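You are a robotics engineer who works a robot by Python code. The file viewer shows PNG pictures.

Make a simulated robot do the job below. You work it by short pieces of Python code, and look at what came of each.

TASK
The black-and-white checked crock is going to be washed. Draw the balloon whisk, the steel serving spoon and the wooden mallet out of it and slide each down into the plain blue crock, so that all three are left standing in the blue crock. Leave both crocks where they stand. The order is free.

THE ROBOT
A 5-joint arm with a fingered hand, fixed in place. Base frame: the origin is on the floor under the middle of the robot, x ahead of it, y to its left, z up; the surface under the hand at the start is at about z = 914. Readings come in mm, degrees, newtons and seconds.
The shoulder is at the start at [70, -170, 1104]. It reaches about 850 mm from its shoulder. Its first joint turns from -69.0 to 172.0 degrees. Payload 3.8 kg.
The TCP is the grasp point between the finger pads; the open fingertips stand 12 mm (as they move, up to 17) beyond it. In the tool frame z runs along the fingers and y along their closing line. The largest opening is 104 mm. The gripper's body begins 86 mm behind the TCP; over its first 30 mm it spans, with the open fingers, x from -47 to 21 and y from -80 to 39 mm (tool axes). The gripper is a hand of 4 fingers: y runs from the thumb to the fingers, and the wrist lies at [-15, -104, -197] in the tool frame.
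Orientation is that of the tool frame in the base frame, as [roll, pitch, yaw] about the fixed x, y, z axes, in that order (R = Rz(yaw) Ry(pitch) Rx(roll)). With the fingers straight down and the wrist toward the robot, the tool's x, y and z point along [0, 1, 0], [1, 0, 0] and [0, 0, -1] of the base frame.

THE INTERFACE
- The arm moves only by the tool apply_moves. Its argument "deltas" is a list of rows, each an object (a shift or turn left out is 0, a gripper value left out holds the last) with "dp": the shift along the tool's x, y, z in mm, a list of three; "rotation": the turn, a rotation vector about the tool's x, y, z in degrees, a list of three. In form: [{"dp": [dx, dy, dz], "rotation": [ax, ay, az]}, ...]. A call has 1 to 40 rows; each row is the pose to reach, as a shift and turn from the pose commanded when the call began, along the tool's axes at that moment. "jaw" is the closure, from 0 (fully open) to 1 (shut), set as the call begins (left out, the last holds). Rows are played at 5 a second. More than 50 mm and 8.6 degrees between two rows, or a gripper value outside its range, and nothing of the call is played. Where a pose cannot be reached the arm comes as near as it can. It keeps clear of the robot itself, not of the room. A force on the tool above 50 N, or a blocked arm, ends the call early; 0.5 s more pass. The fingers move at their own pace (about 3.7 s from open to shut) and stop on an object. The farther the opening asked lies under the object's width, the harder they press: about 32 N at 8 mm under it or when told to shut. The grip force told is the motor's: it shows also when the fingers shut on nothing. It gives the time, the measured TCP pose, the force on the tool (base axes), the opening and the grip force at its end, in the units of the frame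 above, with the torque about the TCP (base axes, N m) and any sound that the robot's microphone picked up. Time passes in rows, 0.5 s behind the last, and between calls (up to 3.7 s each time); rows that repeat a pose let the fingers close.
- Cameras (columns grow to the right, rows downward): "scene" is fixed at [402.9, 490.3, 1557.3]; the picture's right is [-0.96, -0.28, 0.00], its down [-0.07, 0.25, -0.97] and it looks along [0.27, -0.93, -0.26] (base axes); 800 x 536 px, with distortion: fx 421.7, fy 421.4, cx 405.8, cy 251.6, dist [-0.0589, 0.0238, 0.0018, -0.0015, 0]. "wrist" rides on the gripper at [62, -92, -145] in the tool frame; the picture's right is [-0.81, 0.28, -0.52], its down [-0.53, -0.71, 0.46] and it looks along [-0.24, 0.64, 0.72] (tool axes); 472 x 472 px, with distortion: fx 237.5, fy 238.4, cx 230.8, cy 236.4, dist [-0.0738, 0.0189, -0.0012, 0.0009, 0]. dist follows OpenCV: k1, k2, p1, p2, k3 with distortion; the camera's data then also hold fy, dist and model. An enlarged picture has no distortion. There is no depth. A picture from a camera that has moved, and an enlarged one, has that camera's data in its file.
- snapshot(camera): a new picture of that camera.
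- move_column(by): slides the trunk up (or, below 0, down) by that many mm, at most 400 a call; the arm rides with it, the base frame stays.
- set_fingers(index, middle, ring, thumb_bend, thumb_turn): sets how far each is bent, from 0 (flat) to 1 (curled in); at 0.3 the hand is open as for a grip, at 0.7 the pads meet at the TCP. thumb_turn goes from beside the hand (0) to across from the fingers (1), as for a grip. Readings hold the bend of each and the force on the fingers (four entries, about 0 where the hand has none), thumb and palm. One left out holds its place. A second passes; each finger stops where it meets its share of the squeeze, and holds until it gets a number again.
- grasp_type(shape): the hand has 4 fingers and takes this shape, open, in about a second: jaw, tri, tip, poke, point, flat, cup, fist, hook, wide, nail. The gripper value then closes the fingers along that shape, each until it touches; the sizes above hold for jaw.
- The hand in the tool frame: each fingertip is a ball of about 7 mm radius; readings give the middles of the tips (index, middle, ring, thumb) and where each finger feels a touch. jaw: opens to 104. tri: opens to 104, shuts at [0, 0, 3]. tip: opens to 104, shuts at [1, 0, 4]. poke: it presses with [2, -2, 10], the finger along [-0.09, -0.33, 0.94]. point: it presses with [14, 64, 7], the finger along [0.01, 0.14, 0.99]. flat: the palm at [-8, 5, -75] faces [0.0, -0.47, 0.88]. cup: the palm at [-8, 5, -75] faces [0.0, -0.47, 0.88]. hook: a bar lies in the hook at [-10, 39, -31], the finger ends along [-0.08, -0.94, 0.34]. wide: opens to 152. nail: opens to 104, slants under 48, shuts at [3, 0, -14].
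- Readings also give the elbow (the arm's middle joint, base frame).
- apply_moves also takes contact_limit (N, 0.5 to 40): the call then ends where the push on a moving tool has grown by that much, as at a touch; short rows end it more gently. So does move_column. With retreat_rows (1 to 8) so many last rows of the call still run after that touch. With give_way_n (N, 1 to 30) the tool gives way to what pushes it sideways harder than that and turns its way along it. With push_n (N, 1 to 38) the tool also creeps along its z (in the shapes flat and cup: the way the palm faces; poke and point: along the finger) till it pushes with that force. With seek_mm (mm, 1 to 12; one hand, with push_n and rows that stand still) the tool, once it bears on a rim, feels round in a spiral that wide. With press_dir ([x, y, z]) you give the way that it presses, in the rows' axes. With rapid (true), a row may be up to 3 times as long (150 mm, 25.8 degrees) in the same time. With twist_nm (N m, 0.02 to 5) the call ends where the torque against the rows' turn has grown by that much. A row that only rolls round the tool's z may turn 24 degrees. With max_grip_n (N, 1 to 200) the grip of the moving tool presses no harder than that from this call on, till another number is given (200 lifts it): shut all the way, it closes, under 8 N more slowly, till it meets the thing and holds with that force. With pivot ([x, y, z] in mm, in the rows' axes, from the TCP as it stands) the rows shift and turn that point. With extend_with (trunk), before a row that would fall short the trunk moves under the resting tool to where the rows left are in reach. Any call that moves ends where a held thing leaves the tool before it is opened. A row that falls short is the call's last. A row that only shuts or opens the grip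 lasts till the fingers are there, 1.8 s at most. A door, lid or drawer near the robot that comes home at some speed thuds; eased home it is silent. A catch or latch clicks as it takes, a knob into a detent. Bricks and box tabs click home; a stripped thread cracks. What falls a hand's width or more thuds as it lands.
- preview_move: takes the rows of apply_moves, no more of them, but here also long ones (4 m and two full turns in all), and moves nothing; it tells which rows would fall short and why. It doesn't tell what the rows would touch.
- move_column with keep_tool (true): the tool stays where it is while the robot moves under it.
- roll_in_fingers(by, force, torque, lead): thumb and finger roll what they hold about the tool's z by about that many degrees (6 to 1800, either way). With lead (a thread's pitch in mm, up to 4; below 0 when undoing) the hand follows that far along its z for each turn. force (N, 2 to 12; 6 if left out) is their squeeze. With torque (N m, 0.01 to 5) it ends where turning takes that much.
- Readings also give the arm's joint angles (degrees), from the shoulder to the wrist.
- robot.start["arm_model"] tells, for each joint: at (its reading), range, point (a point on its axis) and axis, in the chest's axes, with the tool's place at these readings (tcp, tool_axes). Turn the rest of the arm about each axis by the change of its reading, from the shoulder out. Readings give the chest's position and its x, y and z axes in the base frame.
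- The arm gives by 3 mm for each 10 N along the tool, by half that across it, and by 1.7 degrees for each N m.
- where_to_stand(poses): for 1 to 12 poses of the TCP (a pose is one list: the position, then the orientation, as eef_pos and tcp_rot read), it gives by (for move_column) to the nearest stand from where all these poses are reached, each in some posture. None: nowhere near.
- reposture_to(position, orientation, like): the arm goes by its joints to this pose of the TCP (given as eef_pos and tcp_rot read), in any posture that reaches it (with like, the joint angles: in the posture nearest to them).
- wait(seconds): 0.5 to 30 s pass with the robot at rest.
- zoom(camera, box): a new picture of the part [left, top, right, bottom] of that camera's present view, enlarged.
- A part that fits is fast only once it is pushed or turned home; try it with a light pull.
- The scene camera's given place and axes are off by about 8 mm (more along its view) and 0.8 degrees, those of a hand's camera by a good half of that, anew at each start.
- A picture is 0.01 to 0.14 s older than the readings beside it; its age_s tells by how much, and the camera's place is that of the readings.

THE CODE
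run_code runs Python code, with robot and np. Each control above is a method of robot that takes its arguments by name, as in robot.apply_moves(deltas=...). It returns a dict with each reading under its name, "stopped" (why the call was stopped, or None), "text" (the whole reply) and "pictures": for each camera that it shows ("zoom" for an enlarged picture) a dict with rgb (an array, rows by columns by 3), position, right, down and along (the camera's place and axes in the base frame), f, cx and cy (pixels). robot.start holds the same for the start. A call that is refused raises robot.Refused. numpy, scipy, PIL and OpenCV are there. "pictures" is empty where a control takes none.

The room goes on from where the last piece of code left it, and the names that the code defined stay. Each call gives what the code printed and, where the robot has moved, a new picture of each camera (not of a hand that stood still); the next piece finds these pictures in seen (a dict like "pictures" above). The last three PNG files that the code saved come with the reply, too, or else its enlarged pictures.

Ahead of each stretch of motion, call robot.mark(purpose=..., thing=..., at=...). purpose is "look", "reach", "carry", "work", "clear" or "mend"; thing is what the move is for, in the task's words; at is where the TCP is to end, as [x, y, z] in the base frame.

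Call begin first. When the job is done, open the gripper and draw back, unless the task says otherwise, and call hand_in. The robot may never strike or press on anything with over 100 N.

Request:
begin()

```text
The code runs in /workdir/runs/start0.
time: 0.0
eef_pos: [615.3, -320.1, 1319.4]
tcp_rot: [-180.0, 0.1, 90.0]
wrist_force: [0.1, 0.4, -0.5]
ft_torque: [-0.02, -0.01, 0.01]
opening: 103.5
grip_force: 0.0
shape: jaw
bend: [0.3, 0.3, 0.3, 0.3, 0.97]
finger forces: [0.0, 0.0, 0.1, 0.0, 0.1, 0.0]
fingertips: [[6.2, 58.0, 3.5], [-11.5, 58.9, 4.3], [-28.3, 59.1, -0.7], [0.1, -58.4, 2.3]]
joint angles: [127.0, 15.4, 0.0, 13.0, 0.0, -103.0, -15.4]
elbow: [313.1, -260.0, 1321.4]
trunk travel left (down, up): [-556.0, 384.0]
chest position: [-0.7, -0.1, 1103.2]
chest axes: [[1.0, 0.0, -0.0001], [0.0, 1.0, 0.0002], [0.0001, -0.0002, 1.0]]
at 0 s; pictures: scene, wrist
```

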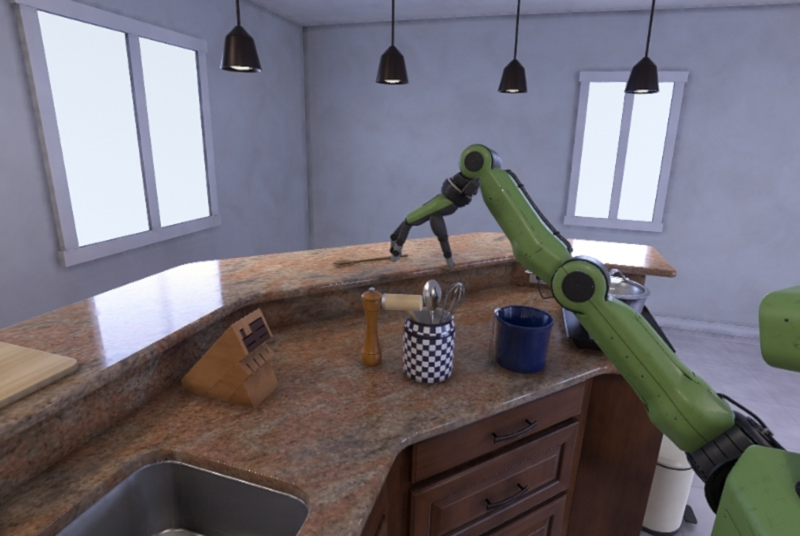

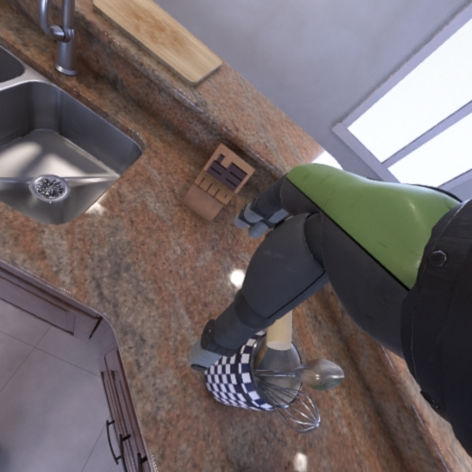

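```python
import json
from PIL import Image
s=robot.start
for k,v in s.items():
    if k not in('pictures','text'): print(k,v)
for c,p in s['pictures'].items():
    print(c,{k:v for k,v in p.items() if k!='rgb'})
z1=robot.zoom(camera='scene',box=[360,265,490,395])
z2=robot.zoom(camera='scene',box=[460,270,590,400])
z3=robot.zoom(camera='wrist',box=[190,290,360,460])
print(z1['pictures'].keys(), {k:v for k,v in z1['pictures']['zoom'].items() if k!='rgb'}, z1['pictures']['zoom']['rgb'].shape)
```

```text
stopped None
time 0.0
eef_pos [615.3, -320.1, 1319.4]
tcp_rot [-180.0, 0.1, 90.0]
wrist_force [0.1, 0.4, -0.5]
ft_torque [-0.02, -0.01, 0.01]
opening 103.5
grip_force 0.0
shape jaw
bend [0.3, 0.3, 0.3, 0.3, 0.97]
finger forces [0.0, 0.0, 0.1, 0.0, 0.1, 0.0]
fingertips [[6.2, 58.0, 3.5], [-11.5, 58.9, 4.3], [-28.3, 59.1, -0.7], [0.1, -58.4, 2.3]]
joint angles [127.0, 15.4, 0.0, 13.0, 0.0, -103.0, -15.4]
elbow [313.1, -260.0, 1321.4]
trunk travel left (down, up) [-556.0, 384.0]
chest position [-0.7, -0.1, 1103.2]
chest axes [[1.0, 0.0, -0.0001], [0.0, 1.0, 0.0002], [0.0001, -0.0002, 1.0]]
arm_model {'at': [126.99, 15.4, 0.0, 13.05, 0.0, -103.04, -15.4], 'range': [[-66.0, 170.0], [-23.0, 147.0], [0.0, 0.0], [2.0, 144.0], [0.0, 0.0], [-115.0, 115.0], [-172.0, 172.0]], 'point': [[69.9, -100.2, 0.1], [69.9, -169.4, 0.1], [148.4, -196.4, 59.2], [313.6, -259.5, 220.7], [391.8, -284.7, 269.2], [510.2, -334.5, 412.9], [543.3, -334.5, 369.0]], 'axis': [[0.0, -1.0, 0.0002], [0.6017, -0.0001, -0.7987], [0.0, 0.0, 0.0], [-0.2121, -0.9641, -0.1596], [0.0, 0.0, 0.0], [-0.2121, -0.9641, -0.1596], [0.6017, -0.0002, -0.7987]], 'slides': [False, False, False, False, False, False, False], 'tcp': [614.6, -319.6, 215.6], 'tool_axes': [[0.0, 1.0, -0.0002], [1.0, 0.0, -0.0001], [-0.0001, -0.0002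, -1.0]]}
scene {'position': array([ 402.9,  490.3, 1557.3]), 'right': array([-0.9589, -0.2838,  0.    ]), 'down': array([-0.0727,  0.2455, -0.9667]), 'along': array([ 0.2744, -0.9269, -0.2561]), 'f': 421.7, 'cx': 405.8, 'cy': 251.6, 'fy': 421.4, 'dist': array([-0.0589,  0.0238,  0.0018, -0.0015,  0.    ]), 'model': 'radial', 'age_s': 0.068}
wrist {'position': array([ 523.6, -257.7, 1464.7]), 'right': array([ 0.2752, -0.8104,  0.5171]), 'down': array([-0.7139, -0.5326, -0.4548]), 'along': array([ 0.644 , -0.244 , -0.7251]), 'f': 237.5, 'cx': 230.8, 'cy': 236.4, 'fy': 238.4, 'dist': array([-0.0738,  0.0189, -0.0012,  0.0009,  0.    ]), 'model': 'radial', 'age_s': 0.042}
dict_keys(['zoom']) {'position': array([ 402.9,  490.3, 1557.3]), 'right': array([-0.9589, -0.2838,  0.    ]), 'down': array([-0.0727,  0.2455, -0.9667]), 'along': array([ 0.2744, -0.9269, -0.2561]), 'f': 1728.6, 'cx': 320.1, 'cy': -54.9, 'age_s': 0.068} (538, 800, 3)
at 0 s; pictures: 002_zoom.png, 003_zoom.png, 004_zoom.png
```

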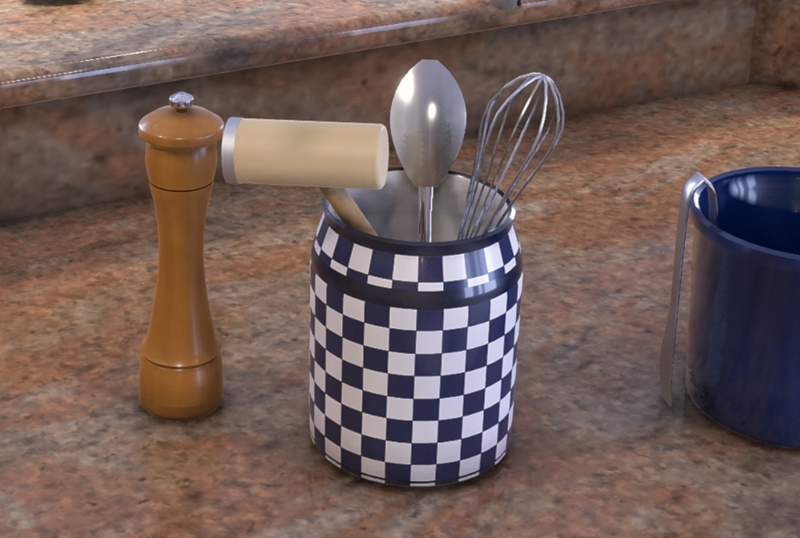

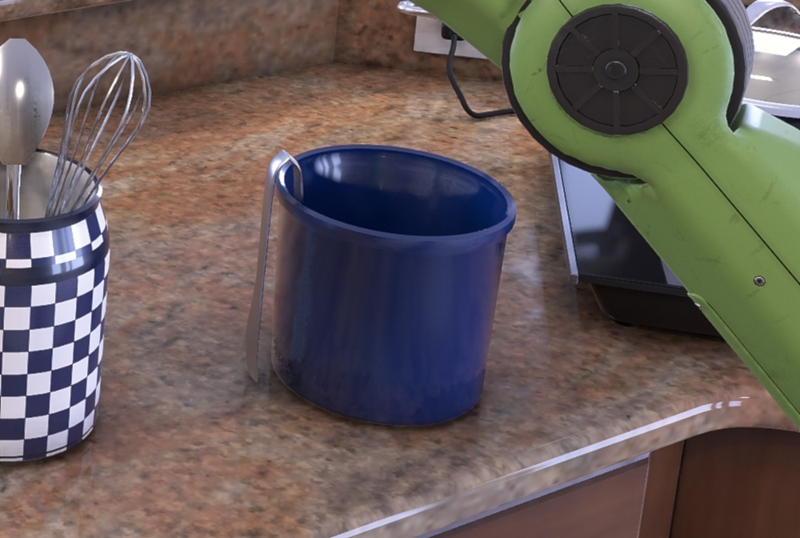

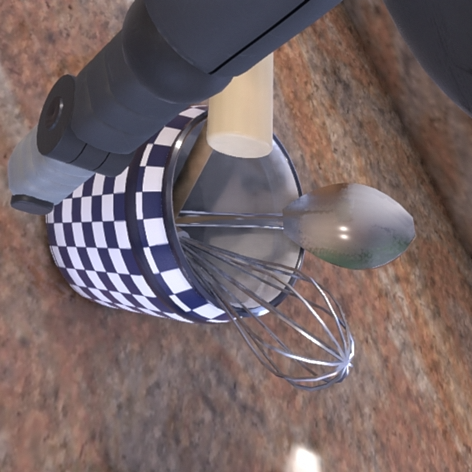

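```python
import cv2
def Z(cam,box):
    r=robot.zoom(camera=cam,box=box); p=r['pictures']['zoom']; print(cam,box,p['f'],p['cx'],p['cy'],p['rgb'].shape); return p
za=Z('scene',[378,275,472,338])
zb=Z('scene',[475,298,565,378])
zc=Z('wrist',[240,330,350,440])
Z1=z1['pictures']['zoom'];Z2=z2['pictures']['zoom'];Z3=z3['pictures']['zoom']
for p in (Z1,Z2,Z3): print(p['f'],p['cx'],p['cy'],p['along'],p['right'])
```

```text
scene [378, 275, 472, 338] 3579.6 235.7 -198.9 (538, 800, 3)
scene [475, 298, 565, 378] 2784.6 -362.1 -307.5 (538, 800, 3)
wrist [240, 330, 350, 440] 921.4 -27.4 -366.3 (472, 472, 3)
1728.6 320.1 -54.9 [ 0.2744 -0.9269 -0.2561] [-0.9589 -0.2838  0.    ]
1712.5 -91.0 -74.8 [ 0.2744 -0.9269 -0.2561] [-0.9589 -0.2838  0.    ]
604.8 115.6 -136.9 [ 0.644  -0.244  -0.7251] [ 0.2752 -0.8104  0.5171]
at 0 s; pictures: 005_zoom.png, 006_zoom.png, 007_zoom.png
```

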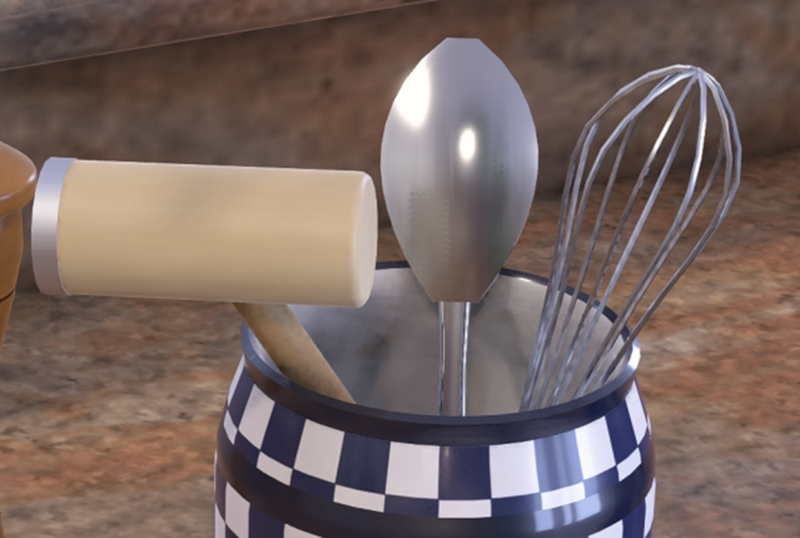

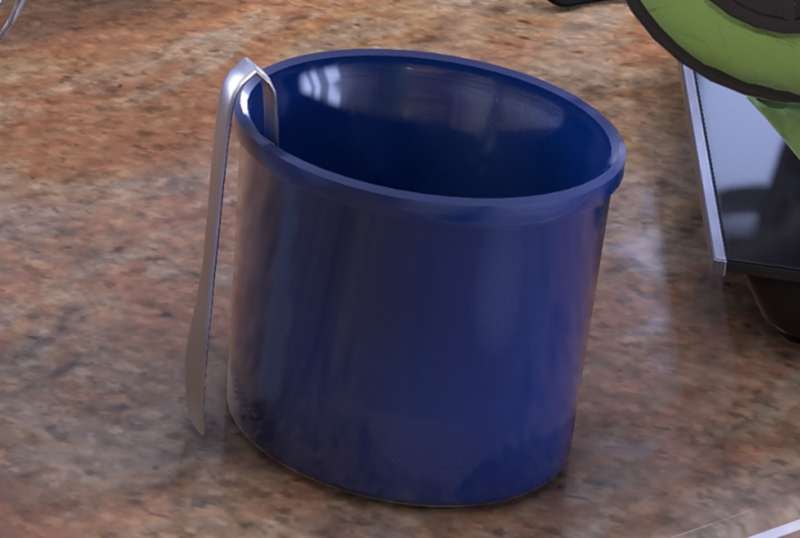

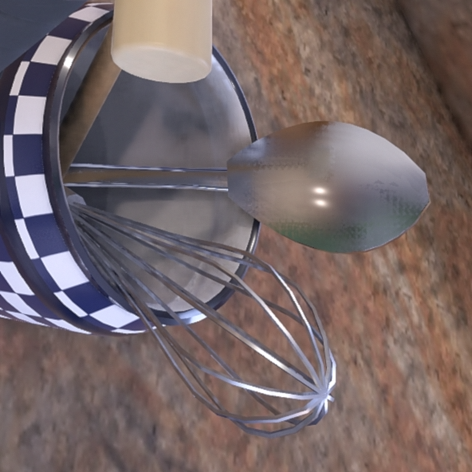

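```python
from scipy.optimize import least_squares
from scipy.spatial.transform import Rotation as Rot
np.set_printoptions(precision=1,suppress=True)
def ray(p,u,v):
    if 'dist' in p and p['dist'] is not None:
        K=np.array([[p['f'],0,p['cx']],[0,p.get('fy',p['f']),p['cy']],[0,0,1]])
        x,y=cv2.undistortPoints(np.array([[[u,v]]],float),K,np.array(p['dist']))[0,0]
    else: x,y=(u-p['cx'])/p['f'],(v-p['cy'])/p['f']
    d=np.array(p['along'])+x*np.array(p['right'])+y*np.array(p['down'])
    return np.array(p['position'],float),d/np.linalg.norm(d)
def proj(p,P):
    P=np.atleast_2d(P)-np.array(p['position'])
    c=np.c_[P@np.array(p['right']),P@np.array(p['down']),P@np.array(p['along'])]
    if 'dist' in p and p['dist'] is not None:
        K=np.array([[p['f'],0,p['cx']],[0,p.get('fy',p['f']),p['cy']],[0,0,1]])
        return cv2.projectPoints(c,np.zeros(3),np.zeros(3),K,np.array(p['dist']))[0][:,0]
    return np.c_[c[:,0]/c[:,2]*p['f']+p['cx'],c[:,1]/c[:,2]*p['f']+p['cy']]
def tri(*obs):
    A=np.zeros((3,3));b=np.zeros(3);rs=[ray(*o) for o in obs]
    for o,d in rs:
        M=np.eye(3)-np.outer(d,d);A+=M;b+=M@o
    P=np.linalg.solve(A,b)
    return P,[round(float(np.linalg.norm(np.cross(P-o,d))),1) for o,d in rs]
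def onz(p,u,v,z):
    o,d=ray(p,u,v);return o+d*(z-o[2])/d[2]
print('whisk top',tri((za,697,71),(zc,326,398)))
print('spoon tip',tri((za,462,39),(zc,428,188)))
print('spoon neck',tri((za,455,302),(zc,229,179)))
print('mallet end',tri((za,367,239),(zc,161,62)))
print('thumb?',proj(s['pictures']['scene'],[615.3-58.4,-320,1319.4-2.3]))
# rim fit
def fitcirc(obs,x0,fixz=None):
    def f(x):
        r=[]
        for p,pts in obs:
            for u,v in pts:
                P=onz(p,u,v,x[2] if fixz is None else fixz); r.append(np.hypot(*(P[:2]-x[:2]))-x[3])
        return r
    o=least_squares(f,x0);return o.x,np.round(o.fun,1)
print('chk base',fitcirc([(Z1,[(312,445),(335,468),(370,482),(415,487),(460,482),(490,469),(508,448)])],[600,-350,914,60],914))
print('blue base',fitcirc([(zb,[(229,405),(250,442),(300,475),(380,499),(450,506),(520,497),(565,468)])],[400,-450,914,70],914))
print('chk rim',fitcirc([(za,[(241,340),(270,382),(340,410),(450,423),(550,416),(620,388),(641,352),(600,300),(520,271),(390,261)]),(zc,[(58,60),(46,130),(50,200),(80,270),(130,312),(180,325),(230,298),(260,235),(256,130),(225,60)])],[600,-350,1080,60]))
```

```text
whisk top (array([ 567.7, -559. , 1191.8]), [3.4, 3.4])
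spoon tip (array([ 660.9, -643.5, 1166.9]), [2.9, 2.9])
spoon neck (array([ 653.5, -607.1, 1085.8]), [2.8, 2.8])
mallet end (array([ 660.5, -509. , 1146.1]), [4.0, 4.0])
thumb? [[446.4 262.5]]
chk base (array([-254824. ,  960343.1,     914. ,  994249.6]), array([ 27.8,  -0.9, -17.3, -22.5, -15.6,   0.8,  27.7]))
blue base (array([ 86096.4, 800652. ,    914. , 805874.2]), array([ 30.4,   1.1, -18.6, -25.2, -19.4,  -0.3,  32. ]))
chk rim (array([ 647.4, -559.3, 1092.5,   64.8]), array([-3. , -1.8, -1.1,  0.3,  3.7,  4.3,  2.6,  0.7,  0.6,  1.5,  2.2,
       -0.8, -0.2, -1.3, -4.2, -3.6, -2.4, -0.5,  1.1,  2.1]))
at 0 s; pictures: none, as the robot has not moved
```

```python
print('chk base',fitcirc([(Z1,[(312,445),(335,468),(370,482),(415,487),(460,482),(490,469),(508,448)])],[650,-560,914,60],914))
print('blue base',fitcirc([(zb,[(229,405),(250,442),(300,475),(380,499),(450,506),(520,497),(565,468)])],[400,-700,914,70],914))
rimb=[(234,100),(250,72),(300,54),(380,49),(470,59),(550,83),(605,117),(626,155),(605,184),(540,203),(460,204),(380,193),(300,168),(250,135)]
for z in (1040,1050,1060,1070,1080): print('blue rim',z,fitcirc([(zb,rimb)],[400,-700,z,80],z))
rimc=[(241,340),(270,382),(340,410),(450,423),(550,416),(620,388),(641,352),(600,300),(520,271),(390,261)]
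for z in (1080,1090,1100): print('chk rim',z,fitcirc([(za,rimc)],[650,-560,z,60],z))
print('mill',fitcirc([(Z1,[(140,400),(155,414),(180,419),(205,415),(222,402)])],[800,-600,914,30],914))
am=s['arm_model']
def fk(q,chest=np.array(s['chest position']),full=False):
    q=np.array(q,float);R=np.eye(3);t=np.zeros(3);pts=[]
    for i in range(7):
        a=np.array(am['axis'][i]);p=np.array(am['point'][i])
        pts.append(R@p+t+chest)
        if np.linalg.norm(a)<.5: continue
        Ri=Rot.from_rotvec(a/np.linalg.norm(a)*np.radians(q[i]-am['at'][i])).as_matrix()
        t=R@(p-Ri@p)+t;R=R@Ri
    P=R@np.array(am['tcp'])+t+chest;T=R@np.array(am['tool_axes']).T
    return (P,T,pts) if full else (P,T)
print(fk(s['joint angles'],full=True))
```

```text
chk base (array([ 651.9, -573. ,  914. ,   71. ]), array([ 0.1,  0.1, -0. , -0.5,  0.4,  0.3, -0.3]))
blue base (array([ 394.5, -702.8,  913.7,   76.2]), array([-0.1,  0.2,  0.2, -0.6,  0. ,  0.7, -0.3]))
blue rim 1040 (array([ 392.9, -747.4, 1040. ,   87.2]), array([-1. ,  2.6,  3. ,  0.7, -1. , -2.3, -2.6,  0.5,  2.8,  2.6,  0.3,
       -1.2, -1.8, -2.4]))
blue rim 1050 (array([ 393. , -723.5, 1050. ,   85.5]), array([-1. ,  2.5,  2.9,  0.7, -1. , -2.3, -2.6,  0.4,  2.7,  2.6,  0.3,
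       -1.1, -1.8, -2.4]))
blue rim 1060 (array([ 393.2, -699.5, 1060.1,   83.8]), array([-1. ,  2.5,  2.9,  0.7, -1. , -2.2, -2.5,  0.4,  2.6,  2.5,  0.3,
       -1.1, -1.7, -2.3]))
blue rim 1070 (array([ 393.4, -675.6, 1075.1,   82.1]), array([-0.9,  2.4,  2.8,  0.7, -0.9, -2.2, -2.5,  0.4,  2.6,  2.5,  0.2,
       -1.1, -1.7, -2.3]))
blue rim 1080 (array([ 393.6, -651.7, 1090.1,   80.4]), array([-0.9,  2.4,  2.7,  0.6, -0.9, -2.2, -2.4,  0.4,  2.5,  2.4,  0.2,
       -1.1, -1.7, -2.2]))
chk rim 1080 (array([ 651.1, -587.7, 1077.3,   66.9]), array([-0.7, -0.1, -0.6, -0.8,  1.6,  1.3, -0.6, -1.8, -0.6,  2.3]))
chk rim 1090 (array([ 645.9, -565.2, 1090. ,   65.5]), array([-0.7, -0.1, -0.5, -0.8,  1.5,  1.3, -0.5, -1.8, -0.6,  2.2]))
chk rim 1100 (array([ 640.7, -542.6, 1056.4,   64.1]), array([-0.6, -0.1, -0.5, -0.7,  1.5,  1.3, -0.5, -1.7, -0.6,  2.2]))
mill (array([ 822.3, -571.7,  914. ,   30.5]), array([ 0.4, -0.7,  0.2,  0.5, -0.4]))
(array([ 614. , -319.7, 1318.7]), array([[-0.,  1., -0.],
       [ 1.,  0., -0.],
       [-0., -0., -1.]]), [array([  69.2, -100.3, 1103.3]), array([  69.2, -169.5, 1103.3]), array([ 147.7, -196.5, 1162.4]), array([ 312.9, -259.6, 1323.9]), array([ 391.1, -284.8, 1372.4]), array([ 509.6, -334.6, 1516. ]), array([ 542.7, -334.6, 1472.1])])
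at 0 s; pictures: none, as the robot has not moved
```

```python
zh=Z('scene',[375,135,515,275])
zd=Z('wrist',[245,305,315,395])
ze=Z('wrist',[170,170,330,390])
def Rtool(r): return Rot.from_euler('xyz',r['tcp_rot'],degrees=True).as_matrix()
def tipsW(r): return np.array(r['eef_pos'])+np.array(r['fingertips'])@Rtool(r).T
def draw(p,pts=[],lines=[],name='o.png',sc=1,rad=3):
    im=np.ascontiguousarray(p['rgb']).copy()
    if sc!=1: im=cv2.resize(im,None,fx=sc,fy=sc,interpolation=cv2.INTER_CUBIC)
    for P in pts:
        u,v=(proj(p,P)[0]+.5)*sc-.5; cv2.circle(im,(int(round(u)),int(round(v))),rad,(255,0,0),1)
    for L in lines:
        uv=(proj(p,np.array(L))+.5)*sc-.5; cv2.polylines(im,[np.round(uv).astype(np.int32)],False,(0,255,0),1)
    Image.fromarray(im).save(name)
_,_,jp=fk(s['joint angles'],full=True)
draw(zh,list(tipsW(s))+[jp[5],jp[6]],name='a.png',sc=1.5,rad=5)
draw(ze,list(tipsW(s)),name='b.png',sc=2,rad=5)
draw(zd,name='c.png',sc=2)
```

```text
scene [375, 135, 515, 275] 1603.2 248.9 448.4 (538, 800, 3)
wrist [245, 305, 315, 395] 1170.1 -14.9 -339.1 (472, 472, 3)
wrist [170, 170, 330, 390] 494.2 194.2 139.6 (472, 472, 3)
at 0 s; pictures: a.png, b.png, c.png
```

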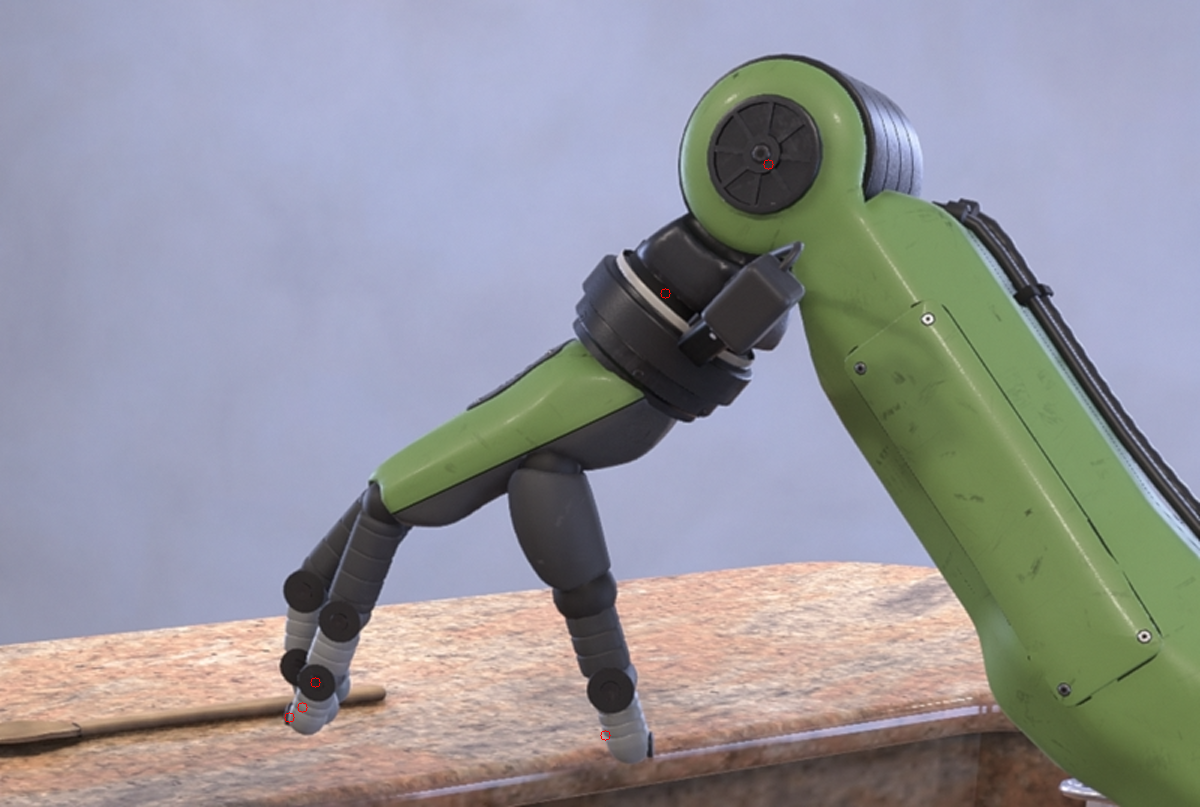

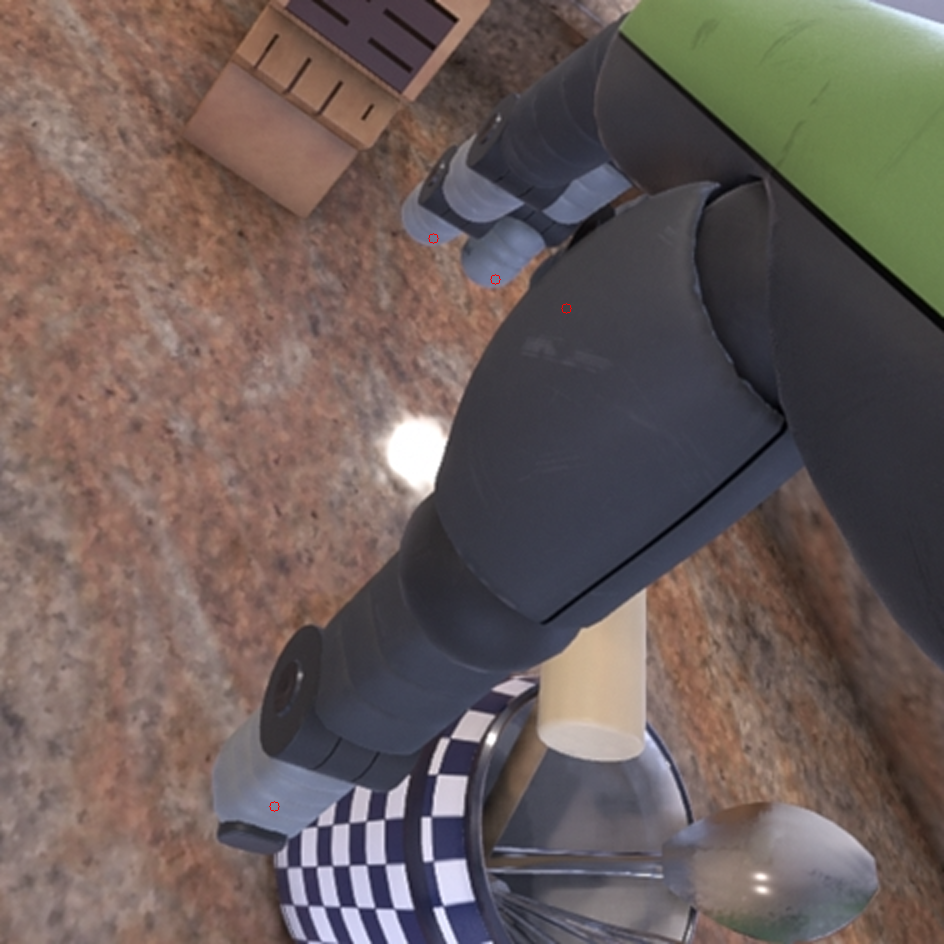

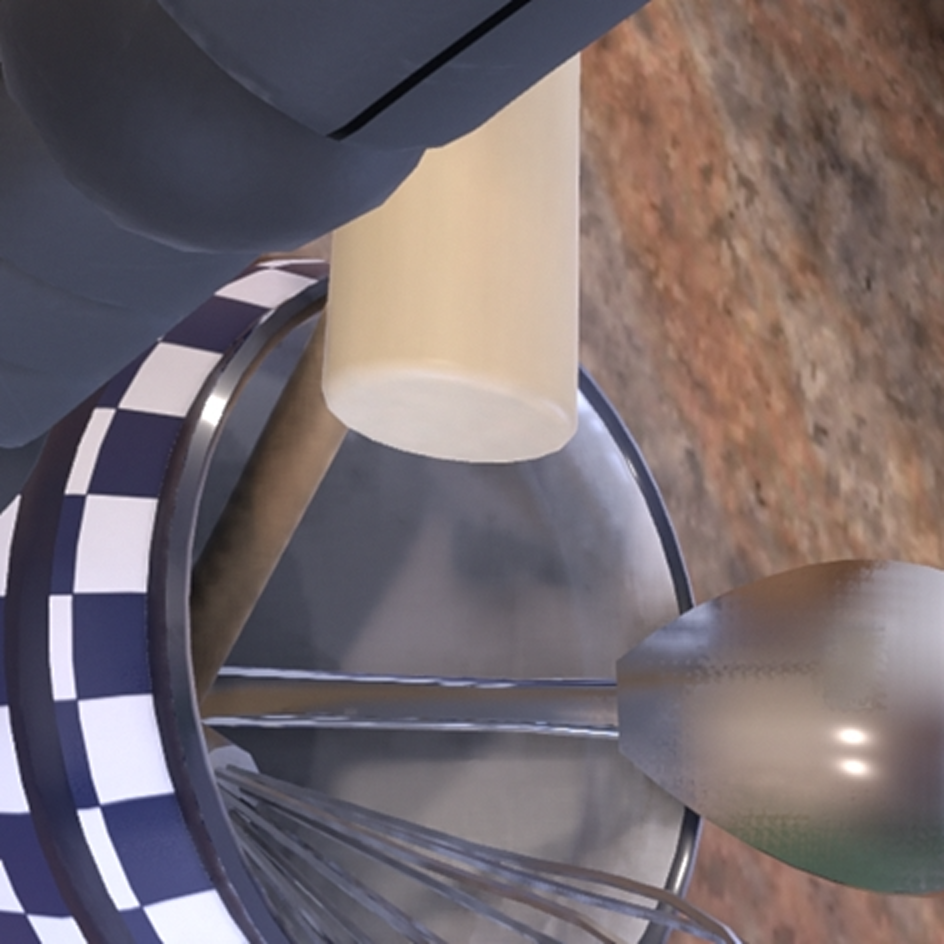

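```python
def plane(p,a,b):
    o,d1=ray(p,*a);_,d2=ray(p,*b);n=np.cross(d1,d2);n/=np.linalg.norm(n);return n,n@o
def line2(p1,p2):
    d=np.cross(p1[0],p2[0]);sn=np.linalg.norm(d);d/=sn;d*=np.sign(d[2])
    P=np.linalg.solve(np.array([p1[0],p2[0],[0,0,1]]),[p1[1],p2[1],1088]);return P,d,sn
for n,a,b in [('whisk',plane(za,(697,71),(560,400)),plane(zc,(326,398),(72,203))),('spoon',plane(za,(455,302),(453,415)),plane(zd,(308,355),(105,348))),('mallet',plane(za,(261,305),(328,392)),plane(zd,(160,192),(100,315)))]:
    P,d,sn=line2(a,b);print(n,P,d*100,round(sn,2),'foot',P+d*(922-1088)/d[2],'tilt',np.degrees(np.arccos(d[2])))
a=plane(za,(50,226),(367,239));b=plane(zd,(225,205),(228,100))
d=np.cross(a[0],b[0]);print('head',d/np.linalg.norm(d)*100,np.linalg.norm(d))
act=[0,1,3,5,6]
rng=np.array(am['range'])[act]
def q7(x): q=np.zeros(7);q[act]=x;return q
def ik_axis(P,zdir,cz,x0=None,taxis=np.array([0,0,1.]),tp=np.zeros(3)):
    zdir=np.array(zdir,float)/np.linalg.norm(zdir)
    ch=np.array([-.7,-.1,cz])
    def f(x):
        p,T=fk(q7(x),ch);return np.r_[p+T@tp-P,200*(T@taxis-zdir)]
    x0=np.array([90,30,40,-80,-15.]) if x0 is None else x0
    o=least_squares(f,x0,bounds=(rng[:,0],rng[:,1]));p,T=fk(q7(o.x),ch)
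    return o.x,np.linalg.norm(o.fun),T
for nm,P,zd_ in [('whisk',[580,-559,1160],[.4,0,-.92]),('whiskV',[580,-559,1160],[0,0,-1]),('spoon',[657,-625,1125],[0,0,-1]),('spoonA',[657,-625,1125],[-.08,.4,-.9]),('mallet',[705,-505,1146],[0,0,-1]),('blue',[394,-702,1160],[0,0,-1])]:
  for cz in (1103,1200,1300,1400,1480):
    x,e,T=ik_axis(np.array(P),zd_,cz);print(nm,cz,x,round(e,1),'ydir',round(np.degrees(np.arctan2(T[1,1],T[0,1]))))
```

```text
whisk [ 602.  -599.3 1088. ] [-33.1   7.1  94.1] 0.19 foot [ 660.4 -611.7  922. ] tilt 19.809812733849093
spoon [ 640.  -559.7 1088. ] [  8.7 -38.9  91.7] 0.1 foot [ 624.3 -489.3  922. ] tilt 23.4819702154128
mallet [ 673.6 -522.4 1088. ] [46.5 32.6 82.3] 0.56 foot [ 580.  -588.2  922. ] tilt 34.588927216267834
head [-99.1 -13.    1.9] 0.46730354015050857
whisk 1103 [  77.9   41.8   74.2 -106.1   40.2] 0.0 ydir -72
whisk 1200 [  63.2   43.    79.5 -107.8   60.6] 0.0 ydir -86
whisk 1300 [  51.7   42.1   78.7 -106.3   78.9] 0.0 ydir -99
whisk 1400 [  43.1   39.6   73.6 -100.3   92.5] 0.0 ydir -107
whisk 1480 [ 35.7  37.8  69.6 -89.3  95.9] 0.0 ydir -105
whiskV 1103 [  95.4   38.2   46.3 -103.7   -5.5] 0.0 ydir -34
whiskV 1200 [  74.    40.    64.  -105.9   17.2] 0.0 ydir -53
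whiskV 1300 [  58.6   40.3   69.5 -102.5   34.1] 0.0 ydir -64
whiskV 1400 [ 47.1  39.   68.3 -94.6  45.4] 0.0 ydir -70
whiskV 1480 [ 40.5  37.1  63.6 -84.6  49.8] 0.0 ydir -70
spoon 1103 [103.5  39.   16.9 -73.1 -11.2] 37.2 ydir -30
spoon 1200 [ 94.8  39.2  14.5 -67.6  -4.1] 18.0 ydir -36
spoon 1300 [ 85.2  38.6  12.  -59.5   5.2] 9.2 ydir -43
spoon 1400 [ 74.7  37.2  10.4 -49.6  15.1] 12.8 ydir -48
spoon 1480 [ 65.9  35.6  10.  -40.7  22.2] 25.0 ydir -50
spoonA 1103 [107.8  40.4  10.7 -79.3   8.5] 79.5 ydir -45
spoonA 1200 [ 99.3  40.6   8.6 -75.   14.8] 63.9 ydir -51
spoonA 1300 [ 90.   39.8   6.4 -68.5  23. ] 58.0 ydir -58
spoonA 1400 [ 80.1  38.2   5.  -60.6  31.8] 62.8 ydir -65
spoonA 1480 [ 71.7  36.4   5.  -53.3  38.6] 74.0 ydir -68
mallet 1103 [106.   29.   15.2 -77.3 -10.9] 25.8 ydir -20
mallet 1200 [ 97.6  29.2  14.  -72.8  -5.9] 4.6 ydir -24
mallet 1300 [ 77.8  28.8  32.4 -75.1   9.7] 0.0 ydir -36
mallet 1400 [ 68.2  28.   31.  -65.7  16.8] 0.0 ydir -40
mallet 1480 [ 70.3  27.   10.7 -46.5  14.7] 2.1 ydir -37
blue 1103 [  91.4   59.8   56.  -109.7   -2. ] 0.0 ydir -58
blue 1200 [  64.7   62.9   66.4 -114.    39.3] 0.0 ydir -94
blue 1300 [  50.9   60.9   63.1 -114.6   66.2] 0.0 ydir -115
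blue 1400 [  44.1   56.4   54.  -109.4   83.6] 0.0 ydir -128
blue 1480 [  40.6   52.4   45.2 -100.2   90.5] 0.0 ydir -131
at 0 s; pictures: none, as the robot has not moved
```

```python
def U(v): v=np.array(v,float);return v/np.linalg.norm(v)
def lean(az,t): az,t=np.radians([az,t]);return np.array([np.sin(t)*np.cos(az),np.sin(t)*np.sin(az),np.cos(t)])
def tax(b): b=np.radians(b);return np.array([np.sin(b),0,-np.cos(b)])
def info(x,cz):
    p,T,j=fk(q7(x),np.array([-.7,-.1,cz]),True)
    return f"q{x.round()} elbow{j[3].round()} wrist{j[5].round()} y{(T[:,1]*100).round()} z{(T[:,2]*100).round()}"
B=np.array([394,-702,922.])
for b in (30,50):
  for cz in (1103,1200,1300):
    print('beta',b,'cz',cz)
    for nm,P,a in [('wg',[582,-560,1158],lean(175,23)),('wl',[610,-565,1370],[0,0,1]),('wb',[394,-702,1350],[0,0,1]),('wp',B+250*lean(180,22),lean(180,22)),('sg',[658,-628,1135],lean(-80,24)),('sl',[650,-600,1340],[0,0,1]),('sp',B+235*lean(-70,27),lean(-70,27))]:
        x,e,T=ik_axis(np.array(P),a,cz,np.array([60,30,70,-60,60.]),tax(b));print(' ',nm,round(e),info(x,cz))
zp=Z('scene',[500,240,690,390])
```

```text
beta 30 cz 1103
  wg 0 q[  64.   45.   91. -104.   89.] elbow[ 296. -411. 1024.] wrist[ 439. -430. 1270.] y[-20. -98.  -5.] z[ 79. -13. -60.]
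  wl 51 q[124.  36.  23. -87.  23.] elbow[ 279. -369. 1283.] wrist[ 413. -528. 1478.] y[ 59. -79.  15.] z[ 56.  27. -78.]
  wb 48 q[ 124.   55.   45. -104.   13.] elbow[ 215. -447. 1237.] wrist[ 220. -627. 1458.] y[ 41. -90.  14.] z[ 60.  15. -79.]
  wp 69 q[  72.   72.   71. -115.   94.] elbow[ 177. -493. 1099.] wrist[ 293. -606. 1333.] y[-75. -62. -24.] z[ 56. -40. -73.]
  sg 44 q[107.  42.  13. -79.  52.] elbow[ 304. -395. 1204.] wrist[ 497. -583. 1297.] y[ 20. -93. -30.] z[ 55.  36. -76.]
  sl 63 q[120.  37.  21. -77.  26.] elbow[ 290. -374. 1262.] wrist[ 443. -540. 1436.] y[ 51. -84.  17.] z[ 62.  21. -76.]
  sp 64 q[104.  63.  27. -91.  39.] elbow[ 211. -473. 1168.] wrist[ 303. -710. 1296.] y[ -1. -96. -27.] z[ 51.  23. -83.]
beta 30 cz 1200
  wg 0 q[  48.   47.   95. -102.  105.] elbow[ 262. -417. 1066.] wrist[ 455. -419. 1276.] y[-31. -94. -10.] z[ 77. -19. -61.]
  wl 10 q[117.  38.  24. -89.  23.] elbow[ 296. -377. 1347.] wrist[ 448. -542. 1523.] y[ 59. -81.   3.] z[ 44.  29. -85.]
  wb 0 q[ 114.   58.   46. -106.   16.] elbow[ 221. -458. 1299.] wrist[ 253. -643. 1513.] y[ 35. -94.   0.] z[ 47.  18. -87.]
  wp 85 q[  61.   69.   59. -115.  119.] elbow[ 188. -487. 1168.] wrist[ 352. -647. 1338.] y[-91. -26. -31.] z[ 40. -46. -79.]
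  sg 27 q[ 98.  42.  11. -74.  58.] elbow[ 317. -395. 1265.] wrist[ 524. -583. 1317.] y[  8. -94. -34.] z[ 50.  34. -80.]
  sl 26 q[112.  39.  22. -78.  28.] elbow[ 305. -381. 1327.] wrist[ 475. -552. 1478.] y[ 50. -87.   7.] z[ 51.  23. -83.]
  sp 40 q[ 94.  64.  21. -85.  46.] elbow[ 218. -474. 1241.] wrist[ 335. -720. 1322.] y[-15. -94. -31.] z[ 44.  22. -87.]
beta 30 cz 1300
  wg 0 q[ 33.  47.  96. -94. 118.] elbow[ 221. -417. 1122.] wrist[ 459. -417. 1278.] y[-35. -93. -11.] z[ 76. -21. -61.]
  wl 0 q[  86.   40.   60. -101.   47.] elbow[ 332. -386. 1311.] wrist[ 476. -492. 1533.] y[ 25. -97.   0.] z[ 48.  12. -87.]
  wb 5 q[  69.   66.   77. -115.   71.] elbow[ 211. -479. 1276.] wrist[ 345. -561. 1514.] y[-45. -89.   1.] z[ 44. -23. -87.]
  wp 61 q[  82.   64.   15. -115.  172.] elbow[ 221. -474. 1308.] wrist[ 351. -727. 1336.] y[-55.  74. -38.] z[ 15. -37. -92.]
  sg 20 q[ 89.  41.   8. -68.  66.] elbow[ 328. -391. 1323.] wrist[ 544. -576. 1328.] y[ -4. -93. -35.] z[ 48.  29. -83.]
  sl 0 q[ 93.  39.  37. -83.  41.] elbow[ 330. -384. 1345.] wrist[ 510. -538. 1503.] y[ 33. -94.   0.] z[ 47.  17. -87.]
  sp 28 q[ 85.  62.  12. -75.  55.] elbow[ 229. -470. 1316.] wrist[ 363. -721. 1336.] y[-29. -91. -31.] z[ 38.  18. -91.]
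beta 50 cz 1103
  wg 0 q[ 49.  51. 101. -92. 115.] elbow[ 251. -433.  985.] wrist[ 423. -411. 1211.] y[-27. -96.  -8.] z[ 93. -23. -30.]
  wl 10 q[124.  36.  23. -82.  41.] elbow[ 279. -371. 1282.] wrist[ 413. -532. 1474.] y[ 41. -91.   2.] z[ 72.  31. -62.]
  wb 6 q[ 125.   55.   45. -101.   31.] elbow[ 212. -449. 1237.] wrist[ 212. -629. 1457.] y[ 20. -98.   1.] z[ 76.  15. -63.]
  wp 69 q[  52.   75.   83. -115.  132.] elbow[ 154. -498. 1073.] wrist[ 339. -560. 1281.] y[-89. -37. -28.] z[ 46. -75. -47.]
  sg 4 q[106.  42.  13. -73.  69.] elbow[ 306. -395. 1200.] wrist[ 501. -582. 1289.] y[  2. -92. -40.] z[ 73.  28. -63.]
  sl 22 q[119.  37.  21. -72.  45.] elbow[ 290. -376. 1260.] wrist[ 447. -544. 1430.] y[ 32. -94.   5.] z[ 77.  24. -59.]
  sp 23 q[103.  64.  27. -86.  56.] elbow[ 210. -473. 1167.] wrist[ 301. -712. 1294.] y[-21. -91. -35.] z[ 68.  12. -72.]
beta 50 cz 1200
  wg 0 q[ 30.  55. 105. -84. 130.] elbow[ 194. -447. 1047.] wrist[ 424. -411. 1211.] y[-27. -96.  -8.] z[ 93. -24. -30.]
  wl 0 q[ 92.  39.  64. -97.  62.] elbow[ 331. -384. 1239.] wrist[ 439. -478. 1485.] y[ 11. -99.   0.] z[ 76.   8. -64.]
  wb 0 q[  78.   65.   83. -109.   76.] elbow[ 214. -478. 1199.] wrist[ 298. -536. 1465.] y[-45. -89.   0.] z[ 68. -35. -64.]
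  wp 82 q[  38.   71.   76. -115.  151.] elbow[ 160. -491. 1132.] wrist[ 390. -581. 1275.] y[-94. -15. -30.] z[ 29. -81. -51.]
  sg 0 q[ 81.  41.  36. -82.  87.] elbow[ 329. -390. 1191.] wrist[ 535. -550. 1305.] y[-24. -90. -37.] z[ 70.  11. -71.]
  sl 0 q[ 95.  39.  48. -83.  60.] elbow[ 329. -384. 1251.] wrist[ 477. -517. 1455.] y[ 13. -99.   0.] z[ 76.  10. -64.]
  sp 0 q[ 89.  63.  25. -82.  67.] elbow[ 222. -473. 1228.] wrist[ 345. -714. 1318.] y[-40. -85. -34.] z[ 59.   4. -80.]
beta 50 cz 1300
  wg 0 q[  2.  68. 102. -52. 149.] elbow[ 104. -485. 1175.] wrist[ 387. -458. 1197.] y[   2. -100.    5.] z[ 96.   1. -29.]
  wl 0 q[ 70.  43.  81. -98.  79.] elbow[ 315. -399. 1244.] wrist[ 458. -449. 1485.] y[  -8. -100.    0.] z[ 76.  -6. -64.]
  wb 2 q[  51.   70.   91. -115.  107.] elbow[ 176. -490. 1251.] wrist[ 362. -514. 1465.] y[-73. -68.   0.] z[ 52. -56. -64.]
  wp 73 q[  33.   64.   67. -115.  167.] elbow[ 175. -475. 1191.] wrist[ 417. -600. 1275.] y[-94.   8. -32.] z[ 13. -81. -57.]
  sg 0 q[ 68.  40.  39. -78.  97.] elbow[ 324. -386. 1231.] wrist[ 552. -537. 1310.] y[-35. -87. -35.] z[ 67.   3. -74.]
  sl 0 q[ 72.  42.  67. -85.  77.] elbow[ 320. -395. 1250.] wrist[ 495. -488. 1455.] y[  -5. -100.    0.] z[ 77.  -4. -64.]
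  sp 0 q[ 66.  60.  32. -83.  91.] elbow[ 234. -465. 1258.] wrist[ 401. -687. 1321.] y[-67. -71. -22.] z[ 46. -15. -87.]
scene [500, 240, 690, 390] 1469.8 -274.8 42.8 (538, 800, 3)
at 0 s; pictures: 011_zoom.png
```

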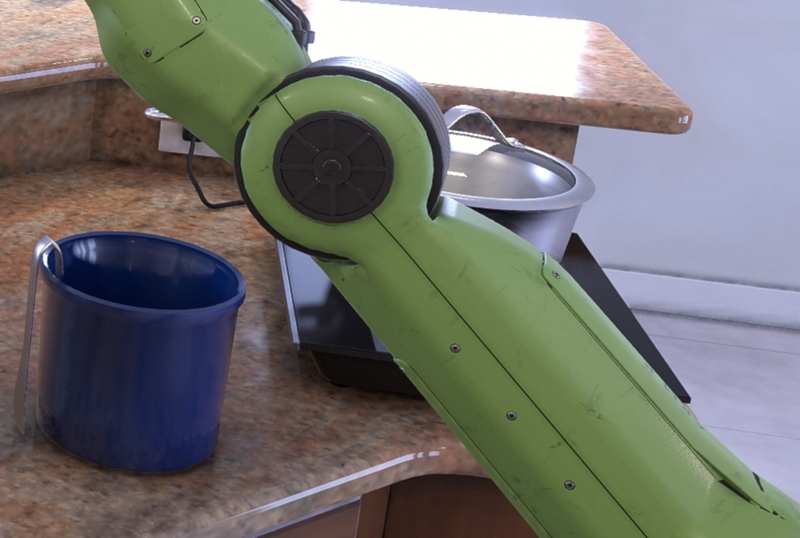

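```python
print('hob corner',onz(zp,296,345,970),'edge',onz(zp,300,490,914),onz(zp,445,447,914), onz(s['pictures']['scene'],405,440,914))
def best_ik(P,a,cz,ta,tp=np.zeros(3)):
    r=[ik_axis(np.array(P,float),a,cz,np.array(x0,float),ta,tp) for x0 in ([60,30,70,-60,60],[30,60,90,-60,130],[80,55,30,-80,60])]
    return min(r,key=lambda t:round(t[1],1))
for b in (55,70):
  for cz in (1200,1260):
    print('beta',b,'cz',cz)
    x,e,T=best_ik([582,-560,1158],lean(175,23),cz,tax(b));print(' g',round(e),info(x,cz))
    for az in (-150,-120,-90,-60,60,90,120,150,180):
        a=lean(az,22);x,e,T=best_ik(B+250*a,a,cz,tax(b));print(' ',az,round(e),info(x,cz))
```

```text
hob corner [ 257.1 -783.6  970. ] edge [ 259.4 -635.8  914. ] [ 137.7 -740.2  914. ] [ 628.9 -268.   914. ]
beta 55 cz 1200
 g 0 q[ 24.  59. 106. -76. 139.] elbow[ 166. -462. 1054.] wrist[ 412. -418. 1191.] y[-21. -98.  -5.] z[ 96. -20. -21.]
  -150 38 q[  49.   71.   66. -115.  141.] elbow[ 174. -490. 1148.] wrist[ 372. -622. 1305.] y[-94. -10. -32.] z[ 30. -70. -64.]
  -120 0 q[  55.   69.   63. -112.  125.] elbow[ 185. -487. 1156.] wrist[ 367. -633. 1319.] y[-92. -27. -28.] z[ 39. -56. -74.]
  -90 0 q[  63.   66.   55. -100.  105.] elbow[ 205. -480. 1164.] wrist[ 370. -650. 1322.] y[-78. -57. -23.] z[ 51. -38. -77.]
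  -60 0 q[ 67.  62.  52. -94.  88.] elbow[ 225. -471. 1166.] wrist[ 389. -644. 1322.] y[-60. -79. -15.] z[ 53. -24. -81.]
  60 0 q[  10.   78.  114. -108.  130.] elbow[ 111. -502. 1137.] wrist[ 373. -413. 1204.] y[-53. -76.  37.] z[ 57. -64. -51.]
  90 20 q[  -3.   86.  119. -115.  159.] elbow[  97. -508. 1174.] wrist[ 360. -398. 1168.] y[-69. -67.  28.] z[ 60. -74. -31.]
  120 58 q[  -2.   84.  114. -115.  172.] elbow[  97. -507. 1163.] wrist[ 369. -421. 1161.] y[-80. -59.   8.] z[ 57. -80. -19.]
  150 82 q[  10.   78.  101. -115.  172.] elbow[ 110. -501. 1134.] wrist[ 389. -475. 1188.] y[-90. -41. -13.] z[ 43. -88. -21.]
  180 78 q[  32.   72.   80. -115.  159.] elbow[ 150. -493. 1128.] wrist[ 394. -565. 1256.] y[-94. -16. -30.] z[ 28. -86. -42.]
beta 55 cz 1260
 g 2 q[  4.  71. 104. -54. 154.] elbow[ 106. -491. 1153.] wrist[ 387. -454. 1184.] y[  -0. -100.    3.] z[ 98.  -1. -22.]
  -150 35 q[  45.   67.   61. -115.  150.] elbow[ 183. -483. 1188.] wrist[ 393. -634. 1307.] y[-95.   4. -31.] z[ 19. -70. -68.]
  -120 0 q[  49.   67.   59. -111.  134.] elbow[ 190. -482. 1195.] wrist[ 390. -641. 1321.] y[-96. -16. -25.] z[ 29. -58. -76.]
  -90 0 q[ 54.  65.  54. -99. 114.] elbow[ 204. -476. 1199.] wrist[ 395. -648. 1322.] y[-85. -48. -19.] z[ 43. -43. -79.]
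  -60 0 q[ 56.  62.  54. -93.  99.] elbow[ 219. -468. 1194.] wrist[ 413. -636. 1320.] y[-69. -72. -11.] z[ 47. -32. -82.]
  60 0 q[  -1.   79.  114. -104.  141.] elbow[  97. -503. 1196.] wrist[ 368. -416. 1206.] y[-50. -78.  37.] z[ 58. -62. -52.]
  90 5 q[ -14.   86.  120. -115.  170.] elbow[  92. -508. 1230.] wrist[ 346. -393. 1172.] y[-69. -67.  27.] z[ 60. -74. -32.]
  120 50 q[  -7.   80.  114. -115.  172.] elbow[  91. -504. 1198.] wrist[ 362. -417. 1180.] y[-79. -60.  11.] z[ 55. -78. -29.]
  150 77 q[   5.   74.  101. -115.  172.] elbow[ 107. -495. 1168.] wrist[ 390. -472. 1201.] y[-91. -40.  -9.] z[ 41. -86. -30.]
  180 74 q[  26.   68.   78. -115.  169.] elbow[ 150. -485. 1160.] wrist[ 409. -565. 1248.] y[-95.  -7. -30.] z[ 20. -88. -43.]
beta 70 cz 1200
 g 25 q[  8.  74. 105. -55. 163.] elbow[ 112. -496. 1112.] wrist[ 388. -453. 1164.] y[  -2. -100.   -5.] z[100.  -2.  -5.]
  -150 31 q[  34.   73.   76. -115.  160.] elbow[ 150. -494. 1134.] wrist[ 388. -586. 1261.] y[-94.  -8. -32.] z[ 22. -87. -44.]
  -120 0 q[  42.   71.   71. -111.  143.] elbow[ 165. -491. 1138.] wrist[ 383. -603. 1282.] y[-94. -20. -26.] z[ 32. -76. -57.]
  -90 0 q[  47.   68.   67. -100.  126.] elbow[ 181. -485. 1137.] wrist[ 388. -614. 1285.] y[-86. -47. -19.] z[ 47. -62. -62.]
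  -60 0 q[ 50.  65.  67. -93. 113.] elbow[ 197. -478. 1130.] wrist[ 402. -604. 1282.] y[-73. -68.  -9.] z[ 55. -51. -66.]
  60 0 q[ -11.   93.  116. -106.  165.] elbow[ 101. -509. 1210.] wrist[ 363. -411. 1154.] y[-59. -72.  37.] z[ 67. -69. -26.]
  90 30 q[ -10.   91.  119. -115.  172.] elbow[ 100. -509. 1202.] wrist[ 357. -396. 1155.] y[-71. -66.  25.] z[ 63. -75. -18.]
  120 71 q[  -1.   85.  114. -115.  172.] elbow[  98. -508. 1170.] wrist[ 370. -421. 1174.] y[-80. -59.   7.] z[ 58. -80. -16.]
  150 86 q[  10.   79.  101. -115.  172.] elbow[ 110. -503. 1143.] wrist[ 388. -477. 1199.] y[-90. -41. -13.] z[ 43. -89. -18.]
  180 66 q[  22.   75.   87. -115.  172.] elbow[ 128. -498. 1131.] wrist[ 394. -541. 1224.] y[-94. -18. -30.] z[ 26. -93. -25.]
beta 70 cz 1260
 g 42 q[  5.  71. 102. -50. 162.] elbow[ 108. -490. 1151.] wrist[ 390. -461. 1185.] y[   1. -100.   -9.] z[ 99.   2. -11.]
  -150 27 q[  29.   69.   73. -115.  167.] elbow[ 154. -487. 1169.] wrist[ 402. -591. 1262.] y[-95.   1. -31.] z[ 14. -87. -46.]
  -120 0 q[  36.   68.   68. -110.  151.] elbow[ 167. -485. 1176.] wrist[ 400. -608. 1283.] y[-96. -13. -24.] z[ 25. -77. -59.]
  -90 0 q[ 39.  67.  65. -98. 135.] elbow[ 178. -481. 1174.] wrist[ 404. -614. 1285.] y[-90. -41. -16.] z[ 41. -65. -63.]
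  -60 0 q[ 40.  64.  67. -91. 122.] elbow[ 187. -475. 1166.] wrist[ 416. -600. 1280.] y[-77. -63.  -6.] z[ 51. -55. -66.]
  60 7 q[ -21.   93.  115. -102.  172.] elbow[ 103. -509. 1267.] wrist[ 353. -416. 1167.] y[-54. -76.  37.] z[ 70. -64. -32.]
  90 45 q[ -14.   87.  120. -115.  172.] elbow[  94. -509. 1238.] wrist[ 348. -392. 1180.] y[-69. -67.  26.] z[ 62. -74. -27.]
  120 80 q[  -5.   81.  114. -115.  172.] elbow[  94. -505. 1204.] wrist[ 365. -419. 1193.] y[-80. -60.   9.] z[ 56. -79. -26.]
  150 92 q[   6.   75.  100. -115.  172.] elbow[ 108. -498. 1176.] wrist[ 390. -478. 1213.] y[-92. -39.  -9.] z[ 40. -87. -28.]
  180 69 q[  19.   71.   83. -115.  172.] elbow[ 134. -491. 1166.] wrist[ 403. -550. 1239.] y[-96. -13. -26.] z[ 21. -91. -35.]
at 0 s; pictures: none, as the robot has not moved
```

```python
cur=s
def chest(): return np.array(cur['chest position'])
def qnow(): return np.array(cur['joint angles'])[act]
def pose(): return np.array(cur['eef_pos']),Rtool(cur)
def FK(x): return fk(q7(x),np.array([-.7,-.1,chest()[2]]))
def rows_of(poses,base=None):
    p0,R0=pose() if base is None else base
    return [{'dp':(R0.T@(p-p0)).tolist(),'rotation':Rot.from_matrix(R0.T@R).as_rotvec(degrees=True).tolist()} for p,R in poses]
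def steps(poses):
    ps=[pose()]+list(poses)
    return max(np.linalg.norm(b[0]-a[0]) for a,b in zip(ps,ps[1:])),max(np.degrees(Rot.from_matrix(a[1].T@b[1]).magnitude()) for a,b in zip(ps,ps[1:]))
def ease(n,k=.6):
    t=np.arange(1,n+1)/n;return (1-k)*t+k*(3*t**2-2*t**3)
def show(r):
    for k in ('stopped','time','eef_pos','tcp_rot','wrist_force','ft_torque','opening','grip_force','finger forces','fingertips','joint angles','chest position'): print(k,r.get(k))
    for k in r:
        if k not in s and k!='pictures': print(k,r[k])
def go(poses,base=None,**kw):
    global cur,cmd
    cur=robot.apply_moves(deltas=rows_of(poses,base),**kw);cmd=poses[-1];show(cur)
    p,R=pose();print('err',p-cmd[0],Rot.from_matrix(R@cmd[1].T).as_rotvec(degrees=True));return cur
wa=lean(175,22);wP=np.array([565,-559,1191.])-40*wa
xg,e,Tg=best_ik(wP,wa,chest()[2],tax(50),np.array([-4,0,0.]))
xp,e,Tp=ik_axis(wP-90*Tg[:,2],wa,chest()[2],xg,tax(50),np.array([-4,0,0.]))
print(e,info(xg,1103),'\n',info(xp,1103))
x0=qnow();path=[FK(x0+(xp-x0)*t) for t in ease(19)]
for p,R in path[1::2]: print(p,p+R@[-10,66,10],p+R@[0,-66,10])
print(steps(path));print(robot.preview_move(deltas=rows_of(path))['text'])
```

```text
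4.413175931493932e-06 q[ 50.  51. 101. -93. 114.] elbow[ 253. -432.  986.] wrist[ 424. -412. 1213.] y[-27. -96.  -8.] z[ 92. -24. -31.] 
 q[  52.   55.  115. -114.  117.] elbow[ 238. -449. 1007.] wrist[ 365. -373. 1251.] y[-41. -90. -13.] z[ 88. -35. -33.]
[ 623.8 -343.7 1303.8] [ 687.5 -363.3 1293.5] [ 558.8 -332.1 1293.4]
[ 633.5 -381.  1280.4] [ 691.  -414.5 1268.6] [ 573.9 -352.7 1270.6]
[ 636.6 -427.7 1251.7] [ 682.1 -475.5 1237.3] [ 589.  -381.6 1243.8]
[ 628.  -477.  1223.1] [ 656.8 -535.6 1206.2] [ 598.9 -417.1 1217.7]
[ 607.  -519.8 1200.9] [ 617.7 -583.8 1182.2] [ 599.1 -453.6 1197.6]
[ 577.9 -548.3 1188.5] [ 573.4 -612.8 1168.8] [ 589.  -482.5 1186.8]
[ 547.8 -559.1 1184.5] [ 533.3 -621.8 1164.3] [ 572.3 -497.  1184.9]
[ 522.2 -555.3 1184.9] [ 502.8 -616.5 1164. ] [ 554.3 -496.8 1187.5]
[ 504.  -545.  1185.8] [ 483.2 -605.5 1164.4] [ 539.4 -488.5 1190.6]
(np.float64(28.984889650132814), np.float64(10.430547938200931))
every row is in reach
fingertips at the last pose, as now bent (base frame): [[478.0, -594.0, 1182.0], [474.0, -591.0, 1166.0], [466.0, -586.0, 1151.0], [524.0, -487.0, 1193.0]]
at 0 s; pictures: scene, wrist
```

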